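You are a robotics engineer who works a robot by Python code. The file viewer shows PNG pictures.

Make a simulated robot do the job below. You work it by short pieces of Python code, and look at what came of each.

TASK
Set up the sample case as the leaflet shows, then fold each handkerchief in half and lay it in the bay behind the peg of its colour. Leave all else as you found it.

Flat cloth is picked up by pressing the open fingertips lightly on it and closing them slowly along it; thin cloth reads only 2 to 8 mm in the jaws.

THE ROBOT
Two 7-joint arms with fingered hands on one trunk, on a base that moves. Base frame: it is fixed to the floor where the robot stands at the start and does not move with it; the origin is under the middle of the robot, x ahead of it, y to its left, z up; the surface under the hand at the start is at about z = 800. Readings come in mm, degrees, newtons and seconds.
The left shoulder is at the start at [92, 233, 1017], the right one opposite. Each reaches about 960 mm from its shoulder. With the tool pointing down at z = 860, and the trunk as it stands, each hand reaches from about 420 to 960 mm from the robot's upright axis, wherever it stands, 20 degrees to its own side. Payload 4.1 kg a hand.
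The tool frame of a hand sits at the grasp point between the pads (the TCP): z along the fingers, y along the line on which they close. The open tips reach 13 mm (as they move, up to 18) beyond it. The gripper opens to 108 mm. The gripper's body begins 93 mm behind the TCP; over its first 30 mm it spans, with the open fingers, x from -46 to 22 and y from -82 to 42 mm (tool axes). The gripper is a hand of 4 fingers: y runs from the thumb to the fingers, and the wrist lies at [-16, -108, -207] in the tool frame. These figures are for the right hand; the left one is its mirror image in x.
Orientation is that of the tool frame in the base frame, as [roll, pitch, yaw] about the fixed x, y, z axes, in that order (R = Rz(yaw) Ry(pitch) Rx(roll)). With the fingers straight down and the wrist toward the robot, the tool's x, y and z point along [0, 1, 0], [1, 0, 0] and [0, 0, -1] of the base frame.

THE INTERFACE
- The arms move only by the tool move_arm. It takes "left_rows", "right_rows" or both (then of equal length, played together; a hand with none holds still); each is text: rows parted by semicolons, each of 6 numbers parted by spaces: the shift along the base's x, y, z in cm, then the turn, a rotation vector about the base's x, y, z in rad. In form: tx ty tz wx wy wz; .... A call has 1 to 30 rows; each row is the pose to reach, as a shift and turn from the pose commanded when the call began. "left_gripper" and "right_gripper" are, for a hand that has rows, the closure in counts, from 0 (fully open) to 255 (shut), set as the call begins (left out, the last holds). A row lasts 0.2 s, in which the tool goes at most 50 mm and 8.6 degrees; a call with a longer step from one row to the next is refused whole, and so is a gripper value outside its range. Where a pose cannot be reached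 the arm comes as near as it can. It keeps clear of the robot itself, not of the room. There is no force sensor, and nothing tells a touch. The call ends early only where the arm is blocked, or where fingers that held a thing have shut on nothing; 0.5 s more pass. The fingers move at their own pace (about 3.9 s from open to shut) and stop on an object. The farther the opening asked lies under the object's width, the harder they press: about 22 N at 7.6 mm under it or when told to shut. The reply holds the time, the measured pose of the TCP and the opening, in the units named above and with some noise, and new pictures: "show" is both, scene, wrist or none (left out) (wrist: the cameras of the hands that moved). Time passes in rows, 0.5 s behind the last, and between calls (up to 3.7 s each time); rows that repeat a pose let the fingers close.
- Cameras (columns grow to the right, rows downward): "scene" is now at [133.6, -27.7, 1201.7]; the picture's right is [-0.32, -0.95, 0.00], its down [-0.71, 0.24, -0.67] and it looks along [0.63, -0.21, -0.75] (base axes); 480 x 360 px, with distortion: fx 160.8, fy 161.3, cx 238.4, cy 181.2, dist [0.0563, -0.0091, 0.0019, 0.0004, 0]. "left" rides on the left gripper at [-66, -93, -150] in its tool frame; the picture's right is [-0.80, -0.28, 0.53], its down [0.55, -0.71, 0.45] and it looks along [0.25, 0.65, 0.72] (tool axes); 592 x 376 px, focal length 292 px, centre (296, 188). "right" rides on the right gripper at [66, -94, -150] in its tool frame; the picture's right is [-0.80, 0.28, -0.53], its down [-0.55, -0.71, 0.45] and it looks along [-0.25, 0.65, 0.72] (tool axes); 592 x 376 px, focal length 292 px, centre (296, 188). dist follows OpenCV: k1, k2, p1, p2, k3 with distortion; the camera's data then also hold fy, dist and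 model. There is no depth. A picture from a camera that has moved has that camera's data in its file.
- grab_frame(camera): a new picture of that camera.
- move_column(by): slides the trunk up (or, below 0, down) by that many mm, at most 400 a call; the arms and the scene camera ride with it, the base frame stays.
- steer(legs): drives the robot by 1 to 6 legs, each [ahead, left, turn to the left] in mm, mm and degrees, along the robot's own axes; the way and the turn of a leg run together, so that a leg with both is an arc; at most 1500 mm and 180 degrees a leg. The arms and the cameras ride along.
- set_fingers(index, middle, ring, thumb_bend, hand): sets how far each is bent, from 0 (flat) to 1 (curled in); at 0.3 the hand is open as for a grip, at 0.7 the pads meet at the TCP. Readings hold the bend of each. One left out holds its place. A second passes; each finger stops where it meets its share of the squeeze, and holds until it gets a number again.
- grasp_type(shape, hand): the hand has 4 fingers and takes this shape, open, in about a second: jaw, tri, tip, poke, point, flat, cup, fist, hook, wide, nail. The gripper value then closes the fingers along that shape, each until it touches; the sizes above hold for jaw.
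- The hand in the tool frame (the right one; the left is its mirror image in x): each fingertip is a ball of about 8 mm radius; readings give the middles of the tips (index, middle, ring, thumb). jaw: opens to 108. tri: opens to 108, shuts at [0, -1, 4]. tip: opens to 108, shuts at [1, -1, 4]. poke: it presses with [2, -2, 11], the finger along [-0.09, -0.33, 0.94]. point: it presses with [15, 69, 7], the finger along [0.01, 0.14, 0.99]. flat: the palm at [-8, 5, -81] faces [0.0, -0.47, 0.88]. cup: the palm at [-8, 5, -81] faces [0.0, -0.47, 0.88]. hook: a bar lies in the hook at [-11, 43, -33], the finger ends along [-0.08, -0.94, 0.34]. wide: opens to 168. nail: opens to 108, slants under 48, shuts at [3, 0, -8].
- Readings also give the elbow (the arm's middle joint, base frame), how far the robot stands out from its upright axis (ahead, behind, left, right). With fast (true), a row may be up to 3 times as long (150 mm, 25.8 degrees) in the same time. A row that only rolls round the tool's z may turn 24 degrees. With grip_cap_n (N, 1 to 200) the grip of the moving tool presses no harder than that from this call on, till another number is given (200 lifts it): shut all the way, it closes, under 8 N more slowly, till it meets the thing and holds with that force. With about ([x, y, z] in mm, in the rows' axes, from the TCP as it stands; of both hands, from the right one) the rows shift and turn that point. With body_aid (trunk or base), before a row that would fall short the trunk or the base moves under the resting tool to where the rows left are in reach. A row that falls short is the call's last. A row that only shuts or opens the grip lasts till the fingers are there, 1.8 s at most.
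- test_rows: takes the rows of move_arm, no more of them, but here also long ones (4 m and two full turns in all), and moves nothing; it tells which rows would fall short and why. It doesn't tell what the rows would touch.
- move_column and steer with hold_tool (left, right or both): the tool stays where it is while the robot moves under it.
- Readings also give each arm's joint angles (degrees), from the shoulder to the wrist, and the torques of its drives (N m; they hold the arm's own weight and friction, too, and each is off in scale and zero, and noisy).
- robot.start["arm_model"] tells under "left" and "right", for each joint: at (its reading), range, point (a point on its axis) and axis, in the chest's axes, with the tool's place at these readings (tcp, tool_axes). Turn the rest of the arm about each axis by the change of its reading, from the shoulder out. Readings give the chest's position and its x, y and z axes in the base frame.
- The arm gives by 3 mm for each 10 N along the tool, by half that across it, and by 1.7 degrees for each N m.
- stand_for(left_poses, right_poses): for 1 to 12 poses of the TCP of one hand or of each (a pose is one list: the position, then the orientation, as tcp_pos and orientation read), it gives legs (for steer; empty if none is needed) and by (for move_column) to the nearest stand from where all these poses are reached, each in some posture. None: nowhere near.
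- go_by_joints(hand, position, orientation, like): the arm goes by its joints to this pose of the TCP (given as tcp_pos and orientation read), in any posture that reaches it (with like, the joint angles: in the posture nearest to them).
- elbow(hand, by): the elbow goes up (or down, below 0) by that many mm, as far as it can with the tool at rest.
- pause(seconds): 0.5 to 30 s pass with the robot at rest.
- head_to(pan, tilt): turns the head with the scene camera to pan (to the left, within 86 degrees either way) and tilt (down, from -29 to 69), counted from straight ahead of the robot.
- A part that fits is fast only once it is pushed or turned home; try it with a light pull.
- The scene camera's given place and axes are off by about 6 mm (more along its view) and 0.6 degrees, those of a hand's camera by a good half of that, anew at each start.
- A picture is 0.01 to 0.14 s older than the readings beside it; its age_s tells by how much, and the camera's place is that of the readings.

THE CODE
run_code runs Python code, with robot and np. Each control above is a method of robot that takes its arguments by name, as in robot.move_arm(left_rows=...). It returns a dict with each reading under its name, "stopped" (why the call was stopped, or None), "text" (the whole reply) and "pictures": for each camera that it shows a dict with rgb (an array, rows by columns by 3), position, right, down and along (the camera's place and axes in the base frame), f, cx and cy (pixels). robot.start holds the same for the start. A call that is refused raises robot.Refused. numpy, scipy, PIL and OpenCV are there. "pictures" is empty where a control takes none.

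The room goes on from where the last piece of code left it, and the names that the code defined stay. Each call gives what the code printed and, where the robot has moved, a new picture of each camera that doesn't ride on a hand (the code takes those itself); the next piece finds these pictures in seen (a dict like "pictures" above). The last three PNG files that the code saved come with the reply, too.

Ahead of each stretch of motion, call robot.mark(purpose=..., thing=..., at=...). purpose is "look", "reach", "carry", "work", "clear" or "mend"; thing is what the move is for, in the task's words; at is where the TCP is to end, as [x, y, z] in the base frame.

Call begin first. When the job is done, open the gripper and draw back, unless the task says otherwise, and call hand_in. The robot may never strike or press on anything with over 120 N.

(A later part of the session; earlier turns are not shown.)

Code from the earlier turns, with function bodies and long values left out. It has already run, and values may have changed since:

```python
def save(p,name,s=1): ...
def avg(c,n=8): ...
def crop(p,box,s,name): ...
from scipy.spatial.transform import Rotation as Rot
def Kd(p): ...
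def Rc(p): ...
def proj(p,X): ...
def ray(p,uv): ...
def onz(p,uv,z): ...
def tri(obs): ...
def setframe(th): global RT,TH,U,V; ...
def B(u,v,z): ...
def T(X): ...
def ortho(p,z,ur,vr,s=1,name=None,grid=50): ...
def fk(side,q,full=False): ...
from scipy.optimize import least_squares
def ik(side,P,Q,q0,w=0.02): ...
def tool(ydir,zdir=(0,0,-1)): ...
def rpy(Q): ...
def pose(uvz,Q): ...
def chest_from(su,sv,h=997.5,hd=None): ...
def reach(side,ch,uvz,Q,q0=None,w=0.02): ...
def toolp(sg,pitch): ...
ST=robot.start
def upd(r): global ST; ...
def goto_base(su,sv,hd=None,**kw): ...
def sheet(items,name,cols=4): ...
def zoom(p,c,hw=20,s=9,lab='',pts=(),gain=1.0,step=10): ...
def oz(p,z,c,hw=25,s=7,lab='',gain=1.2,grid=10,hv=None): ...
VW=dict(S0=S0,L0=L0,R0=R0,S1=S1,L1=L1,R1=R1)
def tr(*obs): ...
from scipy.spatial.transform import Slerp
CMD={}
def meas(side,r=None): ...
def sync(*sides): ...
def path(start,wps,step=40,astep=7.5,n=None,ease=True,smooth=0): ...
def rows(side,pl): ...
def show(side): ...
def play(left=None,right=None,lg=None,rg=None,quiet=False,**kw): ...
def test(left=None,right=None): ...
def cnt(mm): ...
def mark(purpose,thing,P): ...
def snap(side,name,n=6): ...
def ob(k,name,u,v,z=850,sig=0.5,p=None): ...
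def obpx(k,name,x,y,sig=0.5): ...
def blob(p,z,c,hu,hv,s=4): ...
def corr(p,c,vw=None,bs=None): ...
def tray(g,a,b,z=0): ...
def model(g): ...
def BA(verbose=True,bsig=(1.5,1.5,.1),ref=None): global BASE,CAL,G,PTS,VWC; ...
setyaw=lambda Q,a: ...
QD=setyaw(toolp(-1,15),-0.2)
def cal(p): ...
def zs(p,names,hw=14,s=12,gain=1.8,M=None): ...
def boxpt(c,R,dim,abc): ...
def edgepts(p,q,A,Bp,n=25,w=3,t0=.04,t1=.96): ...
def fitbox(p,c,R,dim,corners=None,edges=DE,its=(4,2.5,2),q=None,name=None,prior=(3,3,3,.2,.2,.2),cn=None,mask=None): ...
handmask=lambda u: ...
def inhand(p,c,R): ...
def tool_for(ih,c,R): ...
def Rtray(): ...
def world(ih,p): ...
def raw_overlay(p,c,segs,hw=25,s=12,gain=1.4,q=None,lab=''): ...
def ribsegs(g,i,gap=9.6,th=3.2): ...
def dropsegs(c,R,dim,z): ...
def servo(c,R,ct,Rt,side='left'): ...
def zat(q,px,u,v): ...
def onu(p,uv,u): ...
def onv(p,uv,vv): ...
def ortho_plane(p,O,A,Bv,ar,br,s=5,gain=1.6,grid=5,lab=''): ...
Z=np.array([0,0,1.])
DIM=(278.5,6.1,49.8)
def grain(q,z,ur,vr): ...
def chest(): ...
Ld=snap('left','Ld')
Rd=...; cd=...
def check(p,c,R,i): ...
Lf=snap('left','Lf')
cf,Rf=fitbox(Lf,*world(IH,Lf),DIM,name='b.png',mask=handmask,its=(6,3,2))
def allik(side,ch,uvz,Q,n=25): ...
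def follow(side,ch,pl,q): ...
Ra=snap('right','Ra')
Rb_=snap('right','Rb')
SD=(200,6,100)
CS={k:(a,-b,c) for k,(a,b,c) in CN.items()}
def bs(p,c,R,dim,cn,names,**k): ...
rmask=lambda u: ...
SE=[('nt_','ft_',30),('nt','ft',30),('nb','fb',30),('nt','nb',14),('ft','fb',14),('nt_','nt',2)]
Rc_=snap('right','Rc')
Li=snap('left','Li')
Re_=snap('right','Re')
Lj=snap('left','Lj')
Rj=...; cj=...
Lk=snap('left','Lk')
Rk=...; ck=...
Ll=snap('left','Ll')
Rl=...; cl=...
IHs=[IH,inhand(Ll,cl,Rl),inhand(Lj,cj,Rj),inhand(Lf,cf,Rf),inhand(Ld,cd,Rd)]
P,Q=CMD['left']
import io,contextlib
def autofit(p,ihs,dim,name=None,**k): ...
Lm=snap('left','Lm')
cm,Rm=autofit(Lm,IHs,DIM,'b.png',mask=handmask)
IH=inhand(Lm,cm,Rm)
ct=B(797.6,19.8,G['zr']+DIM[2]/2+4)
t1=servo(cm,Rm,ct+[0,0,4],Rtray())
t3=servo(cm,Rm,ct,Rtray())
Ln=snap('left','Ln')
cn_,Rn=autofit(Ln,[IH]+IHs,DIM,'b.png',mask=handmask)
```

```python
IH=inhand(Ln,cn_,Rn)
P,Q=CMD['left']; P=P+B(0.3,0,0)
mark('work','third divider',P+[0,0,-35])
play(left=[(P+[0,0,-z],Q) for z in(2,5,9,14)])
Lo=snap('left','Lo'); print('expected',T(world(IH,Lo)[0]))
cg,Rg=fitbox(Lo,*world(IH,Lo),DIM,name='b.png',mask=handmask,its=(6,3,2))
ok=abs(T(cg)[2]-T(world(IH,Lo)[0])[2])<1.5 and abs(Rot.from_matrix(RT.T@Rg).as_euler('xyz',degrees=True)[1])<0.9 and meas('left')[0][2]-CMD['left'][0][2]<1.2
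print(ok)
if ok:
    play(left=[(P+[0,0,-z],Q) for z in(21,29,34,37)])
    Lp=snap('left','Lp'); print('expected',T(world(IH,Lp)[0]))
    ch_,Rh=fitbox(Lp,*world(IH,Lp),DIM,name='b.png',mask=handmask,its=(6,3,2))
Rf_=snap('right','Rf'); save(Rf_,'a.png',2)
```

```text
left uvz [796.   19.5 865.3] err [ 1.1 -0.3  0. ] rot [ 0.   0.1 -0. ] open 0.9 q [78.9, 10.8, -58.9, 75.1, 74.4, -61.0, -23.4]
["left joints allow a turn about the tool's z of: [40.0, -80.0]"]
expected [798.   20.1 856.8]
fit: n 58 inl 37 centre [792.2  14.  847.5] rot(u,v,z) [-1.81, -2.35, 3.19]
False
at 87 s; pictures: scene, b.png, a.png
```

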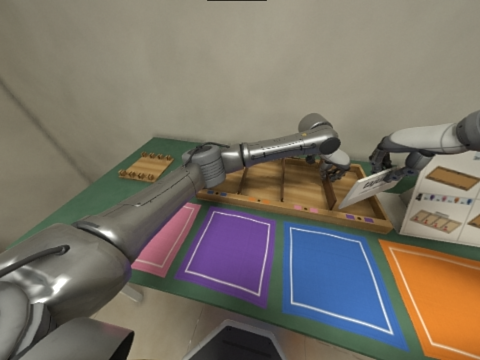

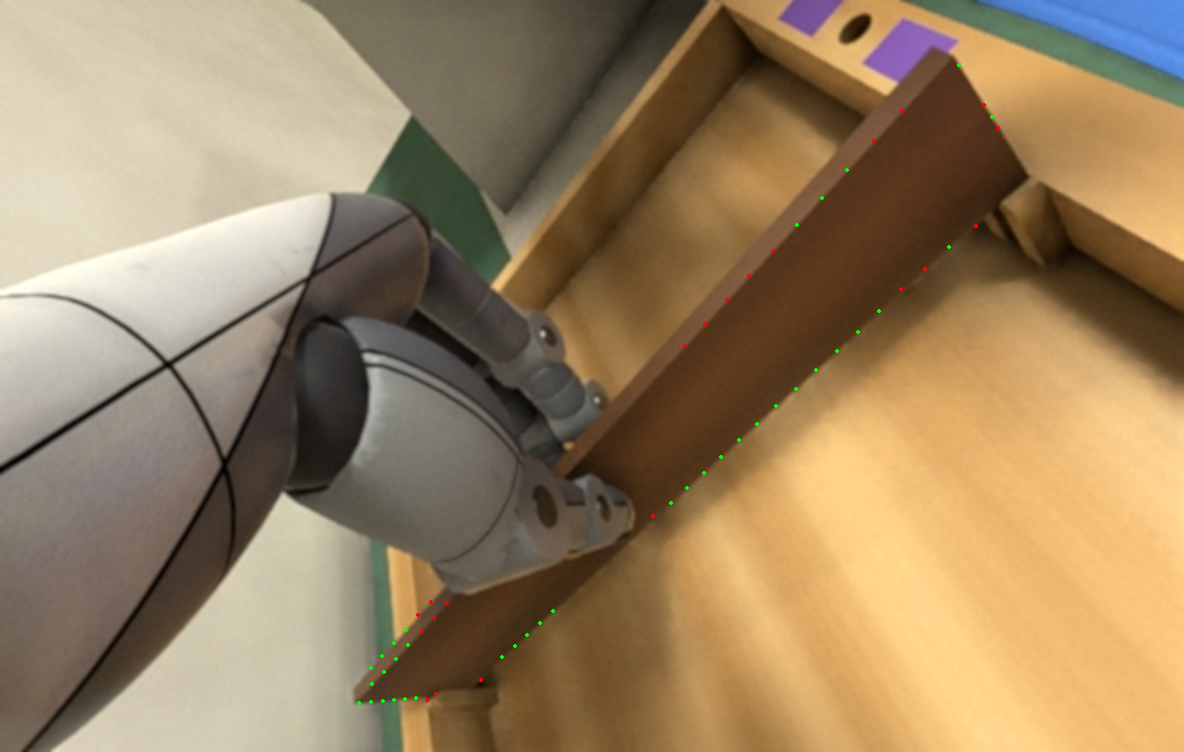

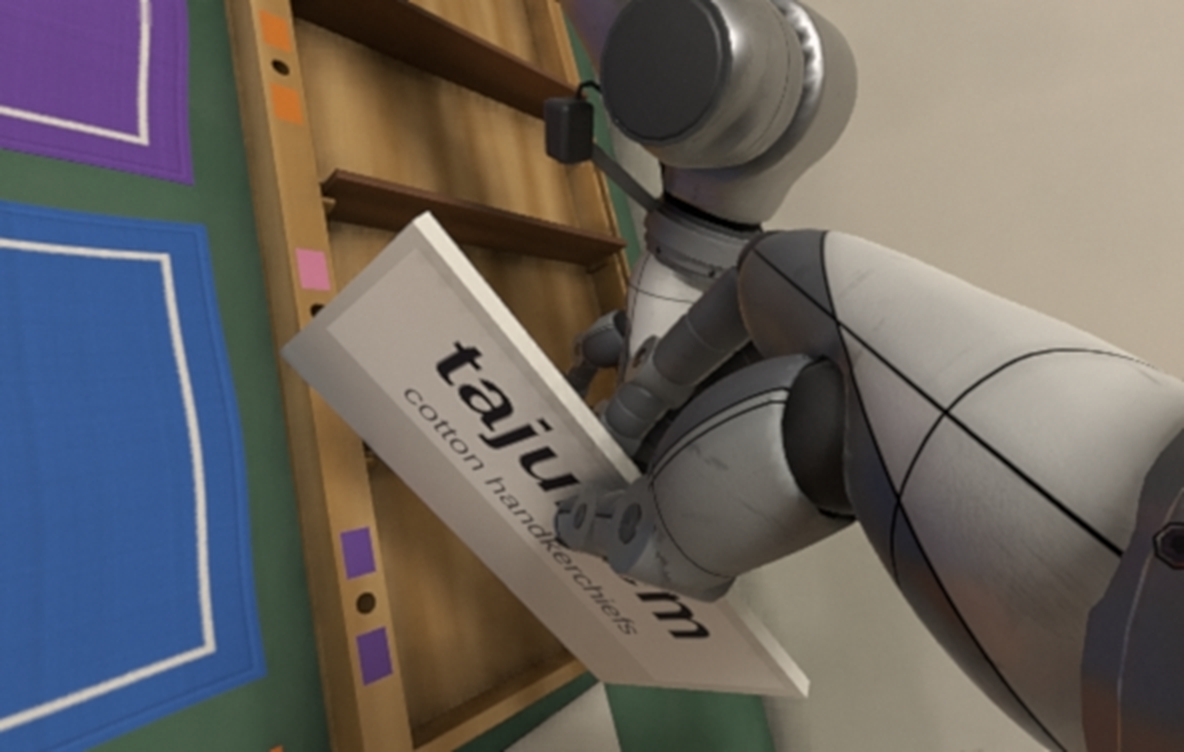

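```python
co,Ro=fitbox(Lo,*world(IH,Lo),DIM,mask=handmask,name='b.png',corners=dict(nt_=(466,23),nt=(477.5,28),ft_=(176.5,345),ft=(176.5,352)),prior=(1,1,1,.05,.2,.05))
print(T(boxpt(co,Ro,DIM,(-1,0,-1))),T(boxpt(co,Ro,DIM,(1,0,-1))))
qo=cal(Lo)
sheet([zoom(Lo,proj(qo,PTS['f3']),25,12,gain=1.6),zoom(Lo,proj(qo,PTS['b3']),25,12,gain=1.6)],'a.png',2)
```

```text
fit: n 79 inl 71 centre [798.   20.1 857.3] rot(u,v,z) [-1.42, 3.57, -0.53]
[657.5  20.8 841.1] [935.5  18.2 823.8]
at 87 s; pictures: b.png, a.png
```

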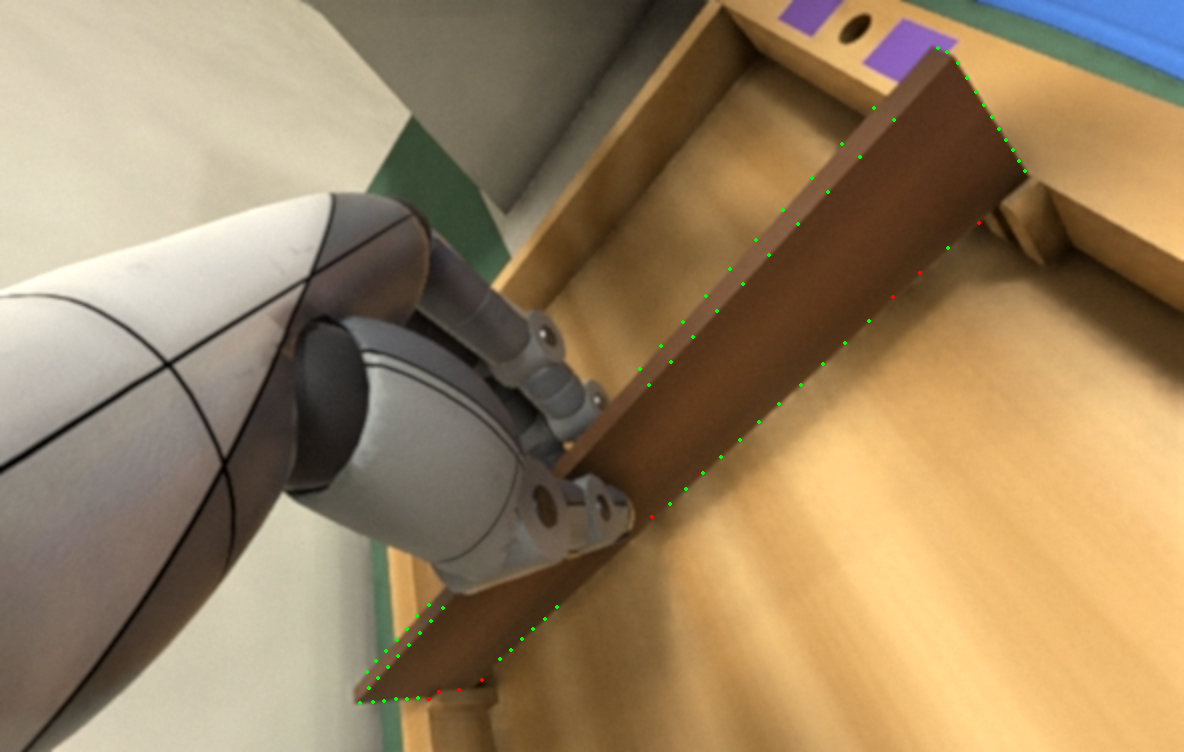

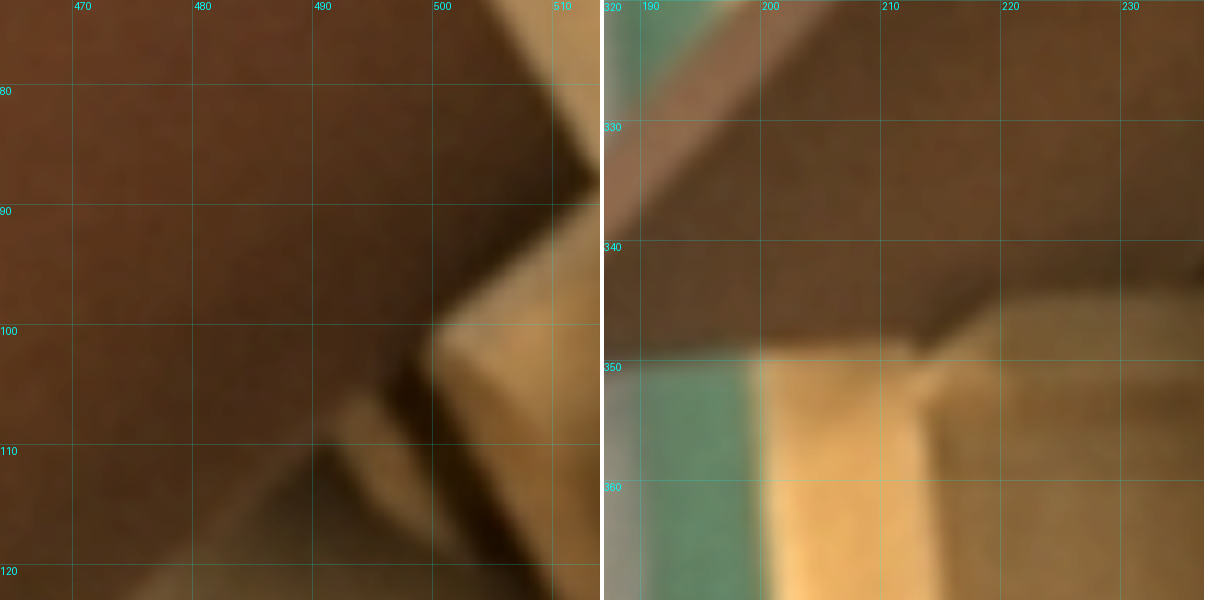

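```python
IH=inhand(Lo,co,Ro)
def Rp(a): return Rtray()@Rot.from_euler('y',a,degrees=True).as_matrix()
mark('mend','third divider',CMD['left'][0]+[0,0,-20])
seq=[servo(co,Ro,B(798.6,19.7,861.5),Rp(2.2)),servo(co,Ro,B(799.3,19.5,864.5),Rp(1.0)),servo(co,Ro,B(799.4,19.5,862),Rp(.3)),servo(co,Ro,B(799.2,19.5,856),Rp(0))]
play(left=seq)
Lq=snap('left','Lq'); print('expected',T(world(IH,Lq)[0]))
cq,Rq=autofit(Lq,[IH,inhand(Ln,cn_,Rn)],DIM,'b.png',mask=handmask)
print(T(boxpt(cq,Rq,DIM,(-1,0,-1))),T(boxpt(cq,Rq,DIM,(1,0,-1))))
```

```text
left uvz [795.9  18.2 863.9] err [ 0.4 -0.8  0.1] rot [-0.1  0.2  0. ] open 0.9 q [79.5, 11.4, -61.7, 77.4, 70.8, -59.6, -20.7]
["left joints allow a turn about the tool's z of: [40.0, -80.0]"]
expected [798.5  19.  856. ]
fit: n 76 inl 68 centre [797.9  18.6 855.2] rot(u,v,z) [0.56, -1.16, -0.04]
[659.2  19.  827.5] [937.7  18.8 833.1]
at 88 s; pictures: scene, b.png
```

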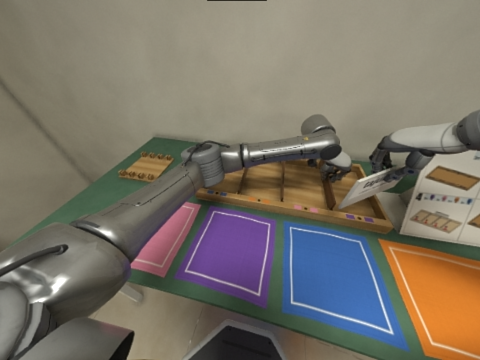

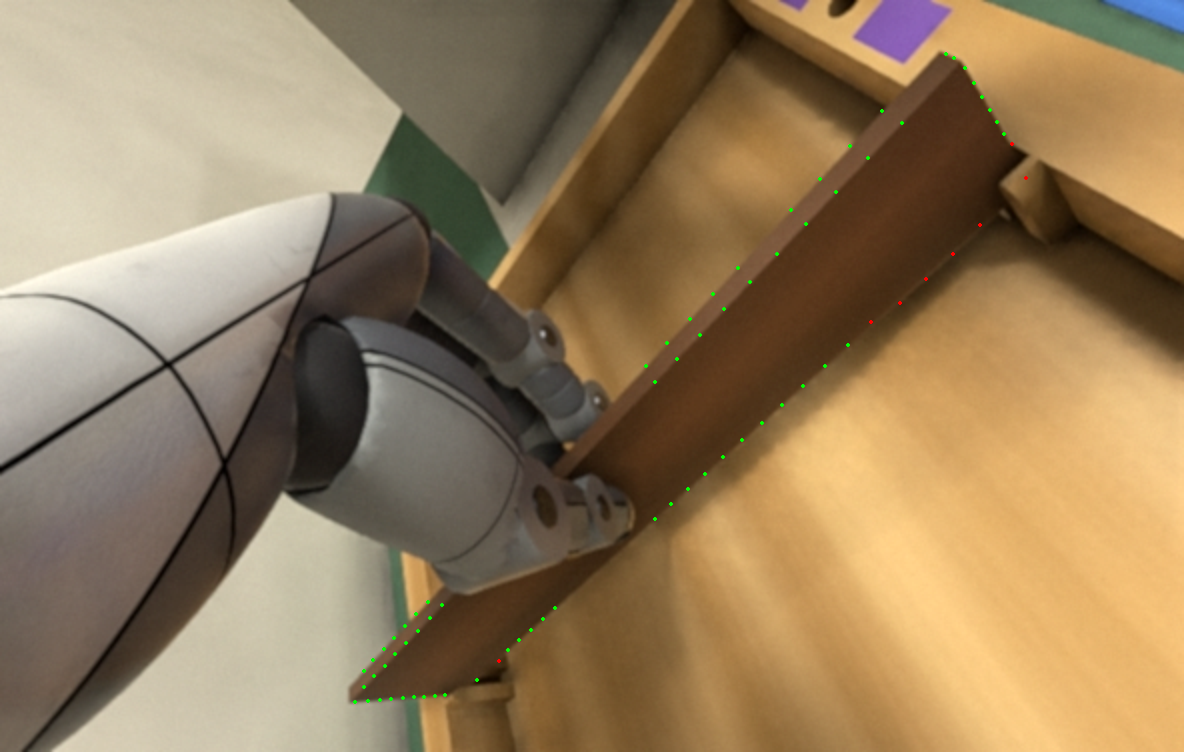

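```python
IH=inhand(Lq,cq,Rq)
mark('work','third divider',CMD['left'][0]+[0,0,-21])
play(left=[servo(cq,Rq,B(797.7,18.9,z),Rp(a)) for z,a in((849,-.5),(842,0),(837,0),(833.5,0))])
Lr=snap('left','Lr'); print('expected',T(world(IH,Lr)[0]))
cr,Rr=fitbox(Lr,*world(IH,Lr),DIM,name='b.png',mask=handmask,its=(6,3,2))
ortho_plane(cal(Lr),B(0,22.2,0),U,Z,(650,950),(800,875),5,gain=2.2).save('a.png')
```

```text
left uvz [795.6  18.8 844.7] err [ 0.1 -0.6  2.5] rot [ 0.  -0.4  0.2] open 1.2 q [77.8, 10.9, -62.1, 76.5, 70.5, -58.3, -21.6]
["left joints allow a turn about the tool's z of: [40.0, -90.0]"]
expected [797.5  19.1 836. ]
fit: n 68 inl 64 centre [798.   19.5 837. ] rot(u,v,z) [-0.41, 0.14, -0.33]
at 89 s; pictures: scene, b.png, a.png
```

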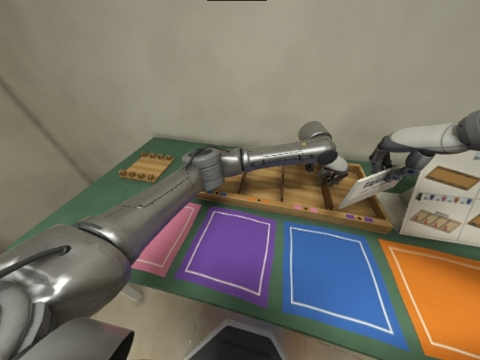

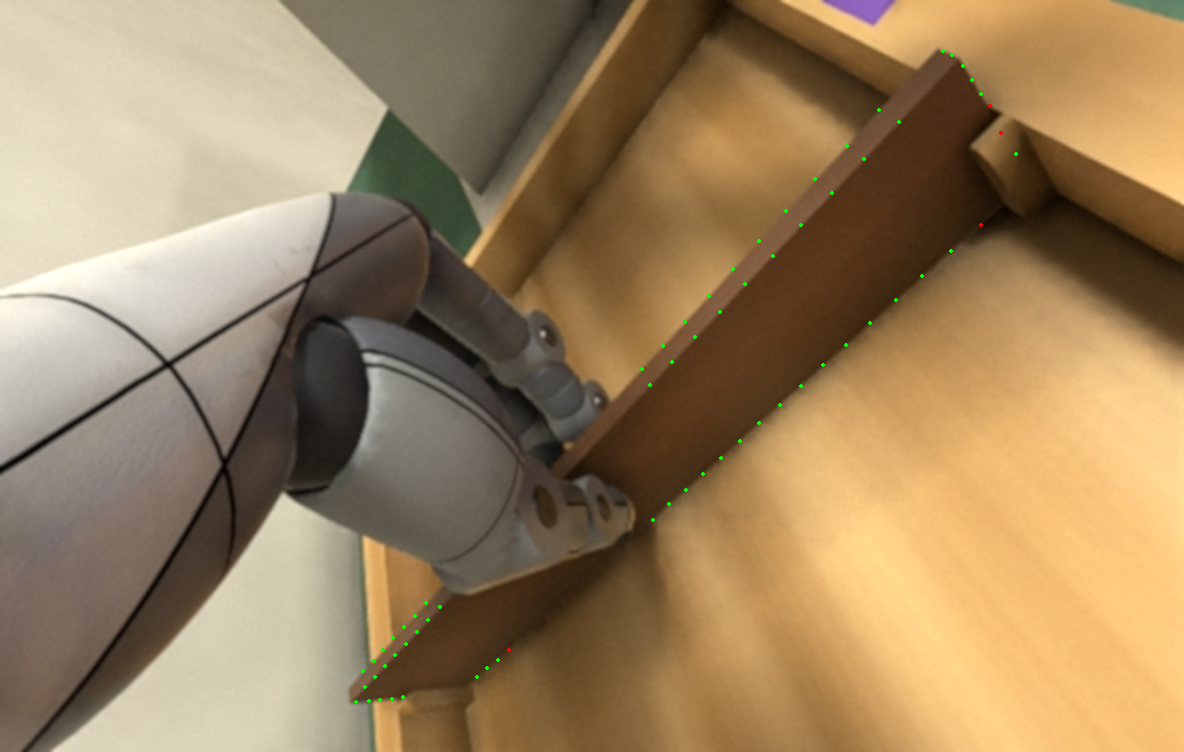

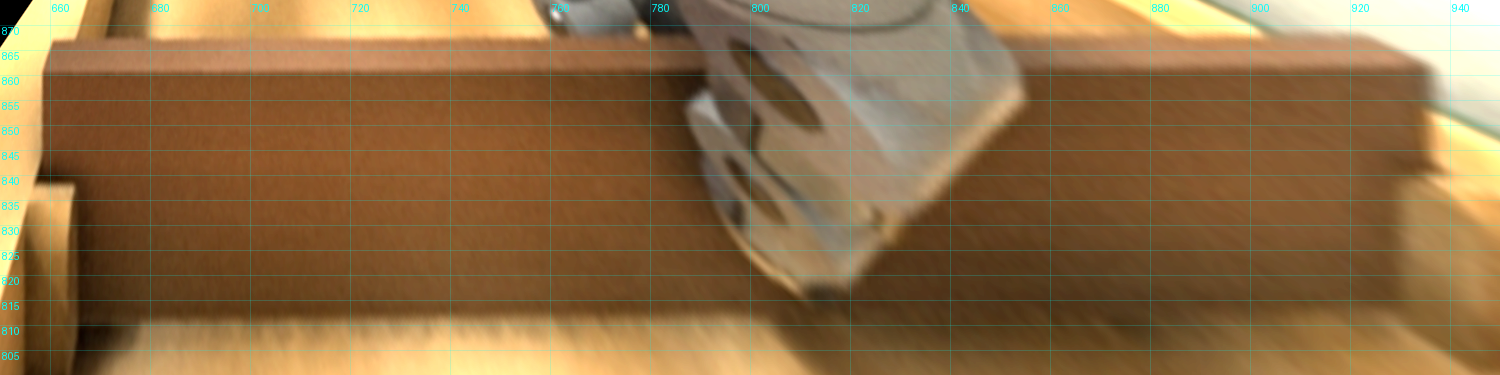

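```python
P,Q=CMD['left']
mark('clear','third divider',B(640,470,990))
play(left=[(P+[0,0,2],Q)]*2,lg=cnt(20))
P,Q=CMD['left']
pl=[(P+[0,0,3],Q),(P+[0,0,16],Q)]+path((P+[0,0,16],Q),[(P+[0,0,70],Q),(B(730,280,975),QD),(B(650,480,990),QD)],step=44,smooth=.8)
play(left=pl)
Rg_=snap('right','Rg')
IHS=inhand(Rc_,B(772,884,863),Rtray())
smask=lambda u: (270<u[0]<385 and 195<u[1]<303)
cs,Rs=fitbox(Rg_,*world(IHS,Rg_),SD,corners=dict(nt=(207.5,110),nt_=(214,105),nb=(141,177),ft=(402,348.5),ft_=(404.5,340),fb=(303,340)),edges=SE,cn=CS,mask=smask,name='a.png')
for d in[(198,6,100),(200,6,100),(200,6,98),(200,6,102),(200,6,105),(200,5,100),(200,6,110)]:
    print(d,end=' '); c_,R_=fitbox(Rg_,cs,Rs,d,edges=SE,cn=CS,mask=smask); print('   in hand',inhand(Rg_,c_,R_)[0])
print(ST['right_fingertips'])
```

```text
left uvz [795.6  18.6 843.3] err [ 0.1 -0.7 -0.9] rot [ 0.1 -0.2  0.2] open 5.9 q [77.8, 10.8, -62.2, 76.5, 70.5, -58.4, -21.6]
["left joints allow a turn about the tool's z of: [40.0, -80.0]"]
left uvz [649.5 480.5 990.4] err [-0.5  0.5  0.4] rot [-0.1 -0.2  0.2] open 18.9 q [52.4, 78.7, -26.7, 126.6, 110.4, -69.5, -35.5]
["left joints allow a turn about the tool's z of: [170.0, -50.0]"]
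fit: n 89 inl 83 centre [642.3 -33.8 992.6] rot(u,v,z) [0.84, -1.57, -54.03]
(198, 6, 100) fit: n 89 inl 87 centre [640.9 -33.6 993.9] rot(u,v,z) [1.18, -1.57, -54.04]
   in hand [ 5.5 -0.8 25.4]
(200, 6, 100) fit: n 89 inl 83 centre [642.3 -33.8 992.6] rot(u,v,z) [0.84, -1.57, -54.03]
   in hand [ 4.8 -0.  27. ]
(200, 6, 98) fit: n 88 inl 74 centre [642.1 -33.8 993.1] rot(u,v,z) [0.11, -1.68, -54.12]
   in hand [ 4.7 -0.2 26.5]
(200, 6, 102) fit: n 89 inl 88 centre [642.4 -33.6 992. ] rot(u,v,z) [1.47, -1.62, -54.08]
   in hand [ 4.9  0.2 27.5]
(200, 6, 105) fit: n 89 inl 81 centre [642.7 -33.5 991.2] rot(u,v,z) [2.41, -1.65, -54.11]
   in hand [ 5.   0.5 28.4]
(200, 5, 100) fit: n 87 inl 66 centre [641.8 -34.1 993.4] rot(u,v,z) [0.41, -1.55, -54.08]
   in hand [ 4.7 -0.6 26.2]
(200, 6, 110) fit: n 79 inl 69 centre [642.6 -33.5 994.6] rot(u,v,z) [1.9, -1.65, -54.17]
   in hand [ 4.3  0.4 25. ]
[[4.6, 7.1, 4.2], [-9.2, 6.1, 3.6], [-27.9, 3.8, 0.7], [1.8, -9.3, 3.1]]
at 94 s; pictures: scene, a.png
```

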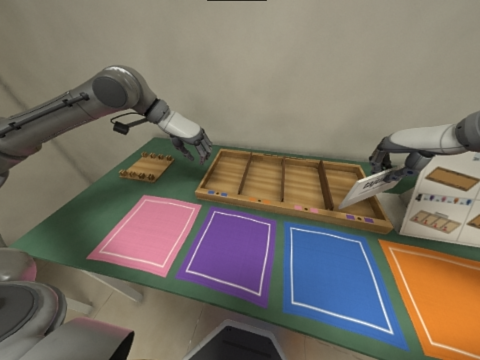

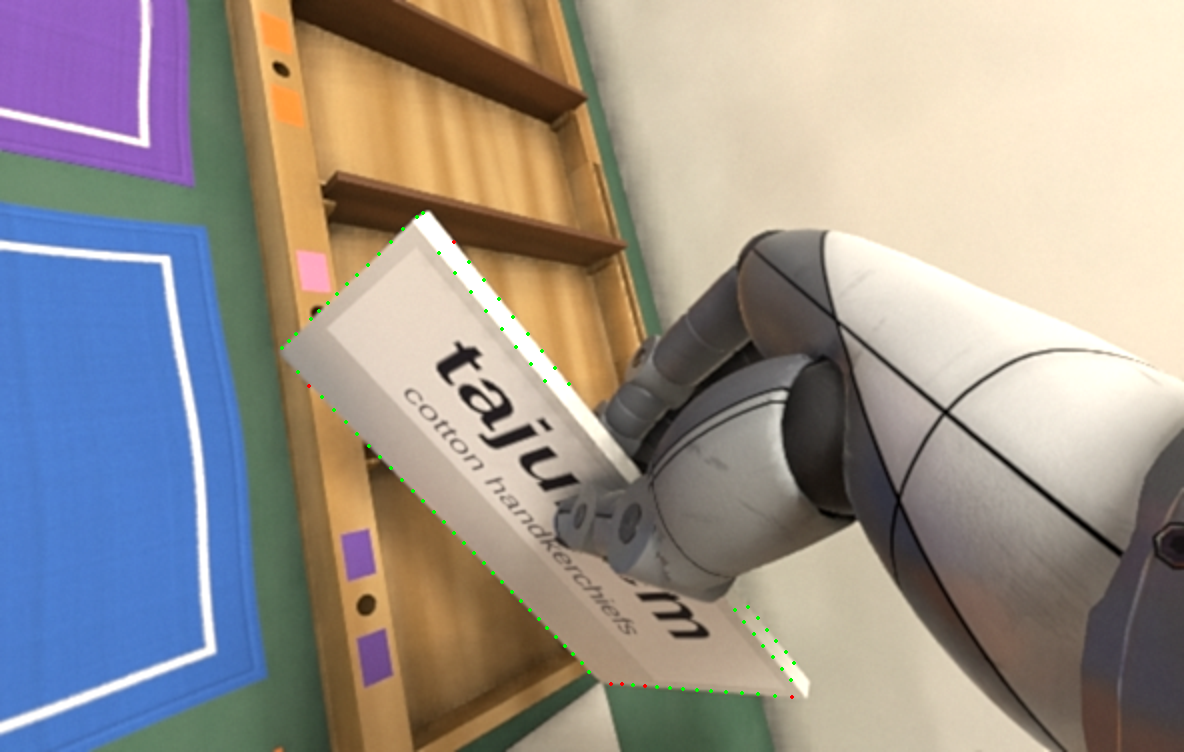

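```python
def addholes(k,names):
    q=cal(VW[k])
    for n in names:
        c=blob(q,G['zr'],T(PTS[n])[:2],9,10); print(k,n,c-T(PTS[n])[:2]); ob(k,n,*c,G['zr'],.3,q)
addholes('Rg',['ho','hv']); addholes('Re',['ho']); addholes('Lj',['hb','ho']); addholes('Ln',['hv']); addholes('Lf',['hp'])
sheet([oz(cal(Rg_),G['zr'],(948,275),20,7),oz(cal(Re_),G['zr'],(948,495),20,7),oz(cal(Re_),G['zr'],(648,498),20,7),oz(cal(Re_),803,(590,492),20,7,gain=1),oz(cal(Re_),803,(595,420),20,7,gain=1),oz(cal(Rg_),803,(588,212),20,7,gain=1),oz(cal(Rg_),803,(590,142),20,7,gain=1),oz(cal(Rg_),803,(590,-62),20,7,gain=1),oz(cal(Li),803,(606,723),20,7,gain=1)],'a.png',5)
def multifit(ps,c,R,dim,edges,cn,masks,its=(3,2)):
    x=np.r_[np.zeros(6),dim]
    ap=lambda x:(c+x[:3],Rot.from_rotvec(x[3:6]).as_matrix()@R,x[6:])
    for w in its:
        cc,RR,dd=ap(x); D=[]
        for p,mk in zip(ps,masks):
            q=cal(p);E=[]
            for a,b,n in edges:
                if n>2: E+=[(cn[a],cn[b],t,u) for t,u in edgepts(p,q,boxpt(cc,RR,dd,cn[a]),boxpt(cc,RR,dd,cn[b]),n,w) if not mk(u)]
            D.append((q,*[np.array([e[i] for e in E]) for i in range(4)]))
        def f(x):
            cc,RR,dd=ap(x); r=[]
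            for q,a_,b_,t_,u_ in D:
                m=a_+(b_-a_)*t_[:,None]; u=proj(q,boxpt(cc,RR,dd,m)); d=proj(q,boxpt(cc,RR,dd,m+(b_-a_)*1e-3))-u; d/=np.linalg.norm(d,axis=1)[:,None]; e=u_-u; r+=list(e[:,0]*d[:,1]-e[:,1]*d[:,0])
            return np.array(r)
        s=least_squares(f,x,loss='cauchy',f_scale=.4); x=s.x
    cc,RR,dd=ap(x); print(len(s.fun),(abs(s.fun)<.5).sum(),T(cc),Rot.from_matrix(RT.T@RR).as_euler('xyz',degrees=True),dd); return cc,RR,dd
multifit([Ra,Rb_,Rc_],B(772,884,864),Rtray(),(199,6,101),SE,CS,[lambda u:u[0]>255 and u[1]>295,rmask,lambda u:270<u[0]<375 and 200<u[1]<316],its=(4,3,2));
```

```text
Rg ho [-0.3 -0.3]
Rg hv [-0.3  0.3]
Traceback (most recent call last):
  File "code56", line 6, in <module>
    addholes('Rg',['ho','hv']); addholes('Re',['ho']); addholes('Lj',['hb','ho']); addholes('Ln',['hv']); addholes('Lf',['hp'])
                                ~~~~~~~~^^^^^^^^^^^^^
  File "code56", line 5, in addholes
    c=blob(q,G['zr'],T(PTS[n])[:2],9,10); print(k,n,c-T(PTS[n])[:2]); ob(k,n,*c,G['zr'],.3,q)
                                                    ~^~~~~~~~~~~~~~
TypeError: unsupported operand type(s) for -: 'NoneType' and 'float'
at 94 s; pictures: none, as the robot has not moved
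```

```python
addholes('Lj',['hb','ho']); addholes('Ln',['hv']); addholes('Lf',['hp'])
sheet([oz(cal(Rg_),G['zr'],(948,275),20,7),oz(cal(Re_),G['zr'],(948,495),20,7),oz(cal(Re_),G['zr'],(648,498),20,7),oz(cal(Re_),803,(590,492),20,7,gain=1),oz(cal(Re_),803,(595,420),20,7,gain=1),oz(cal(Rg_),803,(588,212),20,7,gain=1),oz(cal(Rg_),803,(590,142),20,7,gain=1),oz(cal(Rg_),803,(590,-62),20,7,gain=1),oz(cal(Li),803,(606,723),20,7,gain=1)],'a.png',5)
def multifit(ps,c,R,dim,edges,cn,masks,its=(3,2)):
    x=np.r_[np.zeros(6),dim]
    ap=lambda x:(c+x[:3],Rot.from_rotvec(x[3:6]).as_matrix()@R,x[6:])
    for w in its:
        cc,RR,dd=ap(x); D=[]
        for p,mk in zip(ps,masks):
            q=cal(p);E=[]
            for a,b,n in edges:
                if n>2: E+=[(cn[a],cn[b],t,u) for t,u in edgepts(p,q,boxpt(cc,RR,dd,cn[a]),boxpt(cc,RR,dd,cn[b]),n,w) if not mk(u)]
            D.append((q,*[np.array([e[i] for e in E]) for i in range(4)]))
        def f(x):
            cc,RR,dd=ap(x); r=[]
            for q,a_,b_,t_,u_ in D:
                m=a_+(b_-a_)*t_[:,None]; u=proj(q,boxpt(cc,RR,dd,m)); d=proj(q,boxpt(cc,RR,dd,m+(b_-a_)*1e-3))-u; d/=np.linalg.norm(d,axis=1)[:,None]; e=u_-u; r+=list(e[:,0]*d[:,1]-e[:,1]*d[:,0])
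            return np.array(r)
        s=least_squares(f,x,loss='cauchy',f_scale=.4); x=s.x
    cc,RR,dd=ap(x); print(len(s.fun),(abs(s.fun)<.5).sum(),T(cc),Rot.from_matrix(RT.T@RR).as_euler('xyz',degrees=True),dd); return cc,RR,dd
MK=[lambda u:u[0]>255 and u[1]>295,rmask,lambda u:270<u[0]<375 and 200<u[1]<316]
multifit([Ra,Rb_,Rc_],B(772,884,864),Rtray(),(199,6,101),SE,CS,MK,its=(4,3,2));
```

```text
Lj hb [-0.6  0.4]
Lj ho [-0.7  0.1]
Ln hv [-1.5  0.2]
Lf hp [-1.2  0.4]
250 231 [773.4 884.8 862.5] [ 0. -0. -0.] [202.8   6.4 102.3]
at 94 s; pictures: a.png
```

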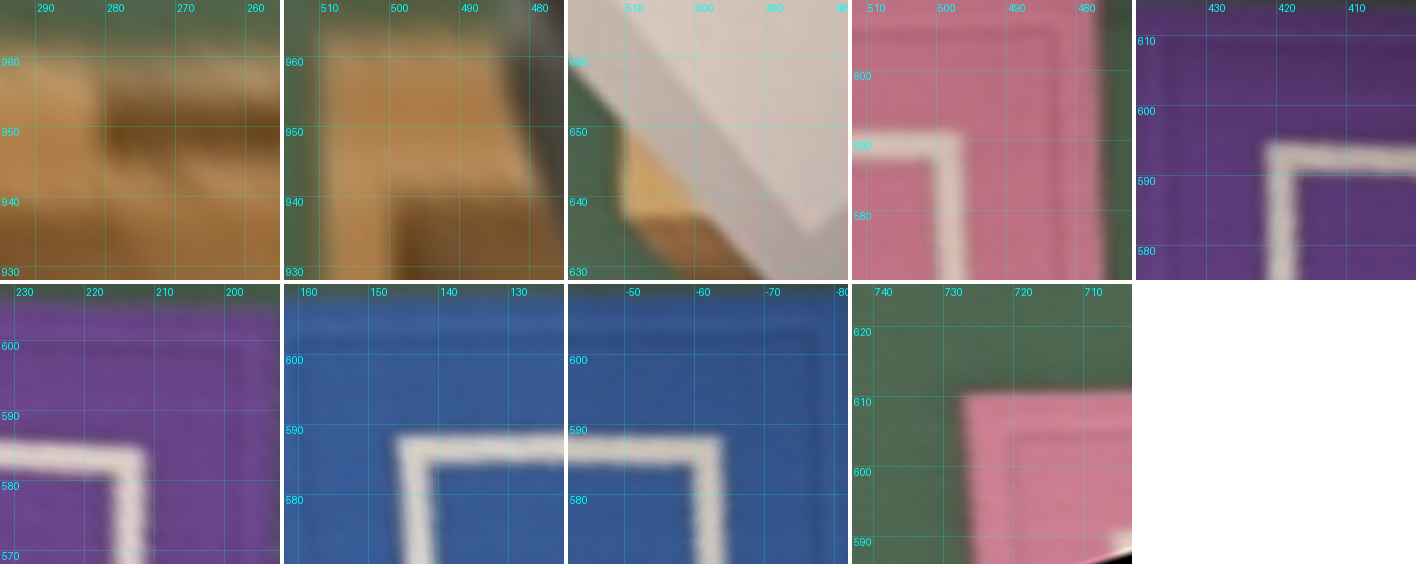

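```python
for k,n,u,v,z in[('Rg','sl',950.3,280.3,0),('Re','BLo',962.5,510,0),('Re','BLi',940,499.5,0),('Re','FLo',637,510.5,0),('Re','pkFR',589.3,498.3,803),('Re','pvFL',592.7,419.6,803),('Rg','pvFR',582.7,213.5,803),('Rg','blFL',586.6,144,803),('Rg','blFR',586.2,-61.8,803),('Li','pkFLo',610.4,727.4,803)]:
    ob(k,n,u,v,z or G['zr'],.5,cal(VW[k]))
BA()
SD=(200,6.2,100.8)
cs,Rs=fitbox(Rg_,cs,Rs,SD,edges=SE,cn=CS,mask=smask); IHS=inhand(Rg_,cs,Rs)
RS=setyaw(Rtray(),-90)
tgt=tool_for(IHS,tray(G,G['Li']/2+G['sa'],0,SD[2]/2+12),RS); print(T(tgt[0]),T(tgt[1].T))
P,Q=CMD['right']
pr=path(CMD['right'],[(B(790,110,1000),Slerp([0,1],Rot.from_matrix([Q,tgt[1]]))(.6).as_matrix()),(tgt[0]+B(-10,-5,35),tgt[1]),(tgt[0]+B(0,0,12),tgt[1]),tgt],step=32,smooth=.7)
print(len(pr)); test(right=pr); print(follow('right',chest(),pr,np.array(ST['right_joint angles'])))
```

```text
cost 20.77377287488421 205
left [1.46, 2.59, 1.74, -0.2, -0.07, 0.34] [1.22, 0.9, 1.59, 0.08, 0.1, 0.08]
right [0.18, -2.42, -6.34, -0.09, -0.38, 0.22] [1.21, 1.14, 1.74, 0.1, 0.11, 0.09]
scene [0.3, 1.05, -2.63, -0.51, -0.01, 0.16] [1.42, 2.9, 1.98, 0.27, 0.12, 0.1]
bases [[0.37, -0.38, 0.01], [-0.0, 0.0, -0.0], [0.01, 0.22, -0.04], [0.17, -0.31, 0.02]]
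{'tu': '799.1±0.7', 'tv': '180.4±0.6', 'tyaw': '-0.3±0.1', 'zr': '842.4±1.9', 'pit': '160.9±0.3', 'Li': '279.0±0.8', 'wb': '21.9±0.7', 'wf': '24.8±0.5', 'Wi': '637.7±1.2', 'ws': '10.5±0.5', 'hb': '12.6±0.4', 'hp': '161.0±0.3', 'sl': '201.8±0.7', 'sa': '11.4±0.5', 'rb': '7.7±0.4', 'zc': '803.2±1.9', 'du': '771.2±0.7', 'dv': '748.5±0.8', 'dyaw': '-0.2±0.1', 'dz': '862.0±2.0', 'dL': '278.9±1.0', 'dH': '48.7±0.5', 'dT': '6.1±0.2', 'droll': '-0.3±0.4'}
[]
fit: n 89 inl 87 centre [641.6 -33.6 992.6] rot(u,v,z) [1.14, -1.57, -54.13]
[950.6 180.7 932.1] [[-0.2  1.  -0.2]
 [ 1.   0.2 -0. ]
 [ 0.  -0.2 -1. ]]
15
every row is in reach
right fingertips at the last pose, as now bent (base frame): [[960.0, -170.0, 927.0], [956.0, -183.0, 931.0], [951.0, -200.0, 938.0], [943.0, -170.0, 929.0]]
(array([ 83.2,  26.4, -64.6,  68.6,  49.2, -79.7,  45.2]), np.float64(0.0007128618277733014))
at 94 s; pictures: scene
```

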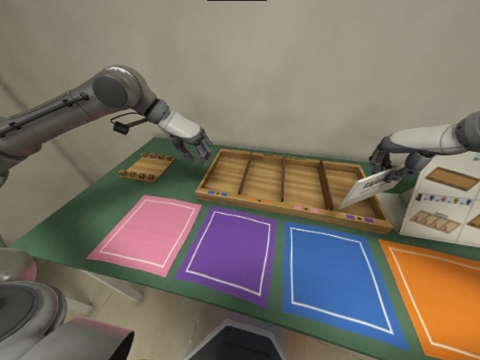

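```python
mark('carry','sign of the sample case',tgt[0]+[0,0,-35])
play(right=pr,rg=255,grip_cap_n=12)
Rh_=snap('right','Rh'); Ls=snap('left','Ls')
IHSs=[IHS,inhand(Rc_,B(772,884,863),Rtray())]
ch_,Rh=autofit(Rh_,IHSs,SD,'b.png',edges=SE,cn=CS,mask=smask); print(ST['right_fingertips'])
def scheck(p,c,R):
    q=cal(p); print('slot',T(PTS['sl']),T(PTS['sr']),'ends',T(boxpt(c,R,SD,(-1,0,-1))),T(boxpt(c,R,SD,(1,0,-1))))
    sheet([oz(q,G['zr'],(948,278),20,10,gain=1.4),oz(q,G['zr'],(948,82),20,10,gain=1.4),zoom(p,proj(q,PTS['sl']),20,10,gain=1.4),zoom(p,proj(q,PTS['sr']),20,10,gain=1.4)],'a.png',4)
scheck(Rh_,ch_,Rh); save(Ls,'c.png',2)
```

```text
right uvz [950.4 180.5 931.7] err [-0.2 -0.3 -0.4] rot [-0.3 -0.  -0.2] open 0.6 q [83.0, 26.3, -63.8, 69.0, 48.3, -80.7, 45.2]
["right joints allow a turn about the tool's z of: [60.0, -60.0]"]
fit: n 86 inl 82 centre [949.4 179.9 903.8] rot(u,v,z) [0.26, 0.15, -87.24]
[[8.9, 9.4, 4.7], [-9.9, 7.1, 3.7], [-27.4, 5.1, -0.8], [0.5, -9.1, 4.1]]
slot [950.5 280.6 842.4] [949.4  78.7 842.4] ends [944.8 279.9 853.7] [954.5  80.1 853.1]
at 98 s; pictures: scene, b.png, a.png, c.png
```

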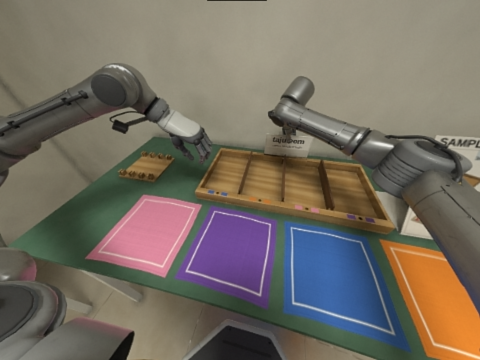

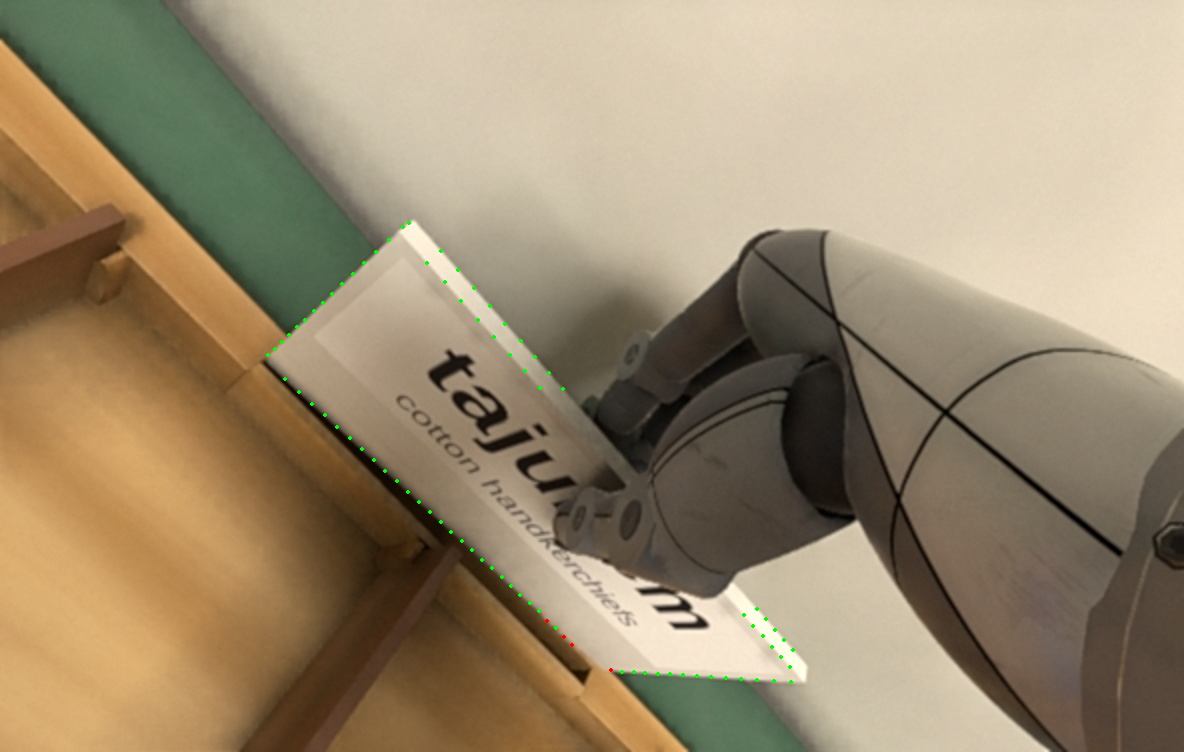

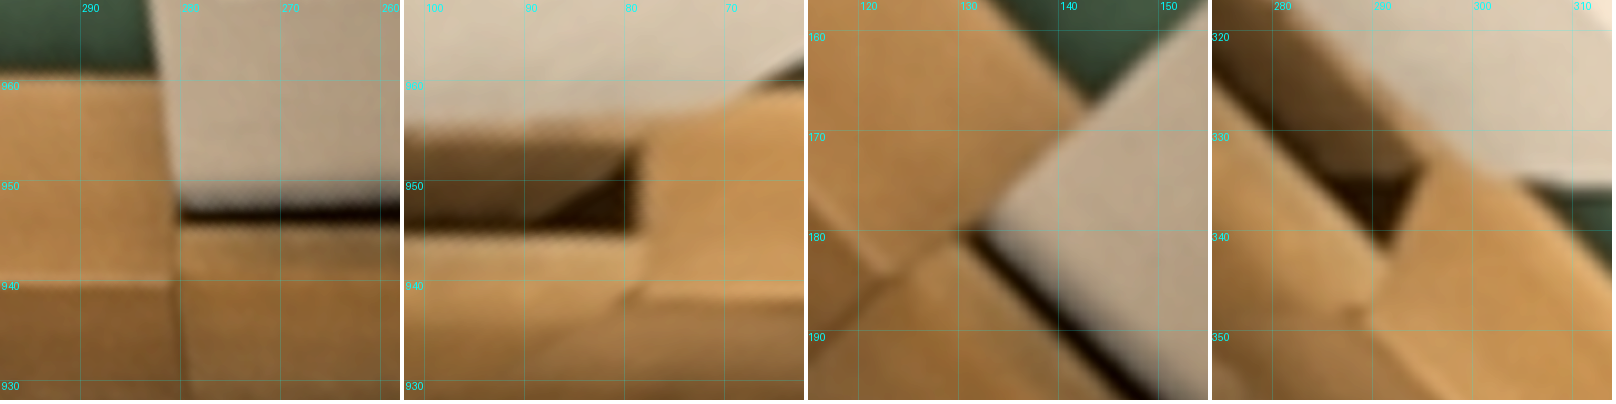

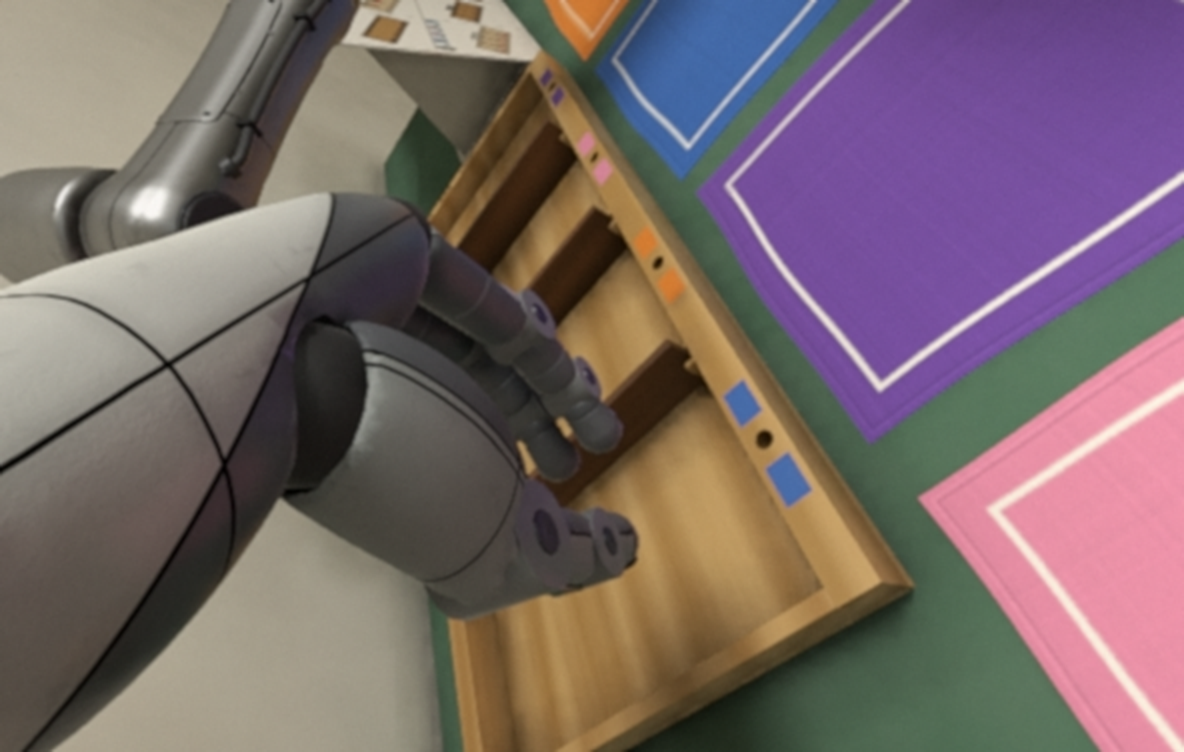

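```python
IHS=inhand(Rh_,ch_,Rh)
ct=B(949.6,179.5,G['zr']+SD[2]/2+3)
play(right=[servo(ch_,Rh,ct+[0,0,5],RS,'right'),servo(ch_,Rh,ct,RS,'right')])
Ri_=snap('right','Ri'); ci,Ri=autofit(Ri_,[IHS]+IHSs,SD,'b.png',edges=SE,cn=CS,mask=smask); print(ST['right_fingertips'])
scheck(Ri_,ci,Ri)
```

```text
right uvz [951.4 179.4 924.1] err [ 0.5 -1.   0. ] rot [-0.3 -0.2 -0.1] open 0.6 q [82.8, 25.3, -64.2, 67.7, 47.3, -81.6, 47.5]
["right joints allow a turn about the tool's z of: [60.0, -60.0]"]
fit: n 87 inl 86 centre [950.3 178.7 896.2] rot(u,v,z) [0.17, 0.1, -90.18]
[[8.9, 9.4, 4.7], [-9.9, 7.1, 3.7], [-27.4, 5.1, -0.8], [0.5, -9.1, 4.1]]
slot [950.5 280.6 842.4] [949.4  78.7 842.4] ends [950.7 278.8 846. ] [950.1  78.8 845.6]
at 99 s; pictures: scene, b.png, a.png
```

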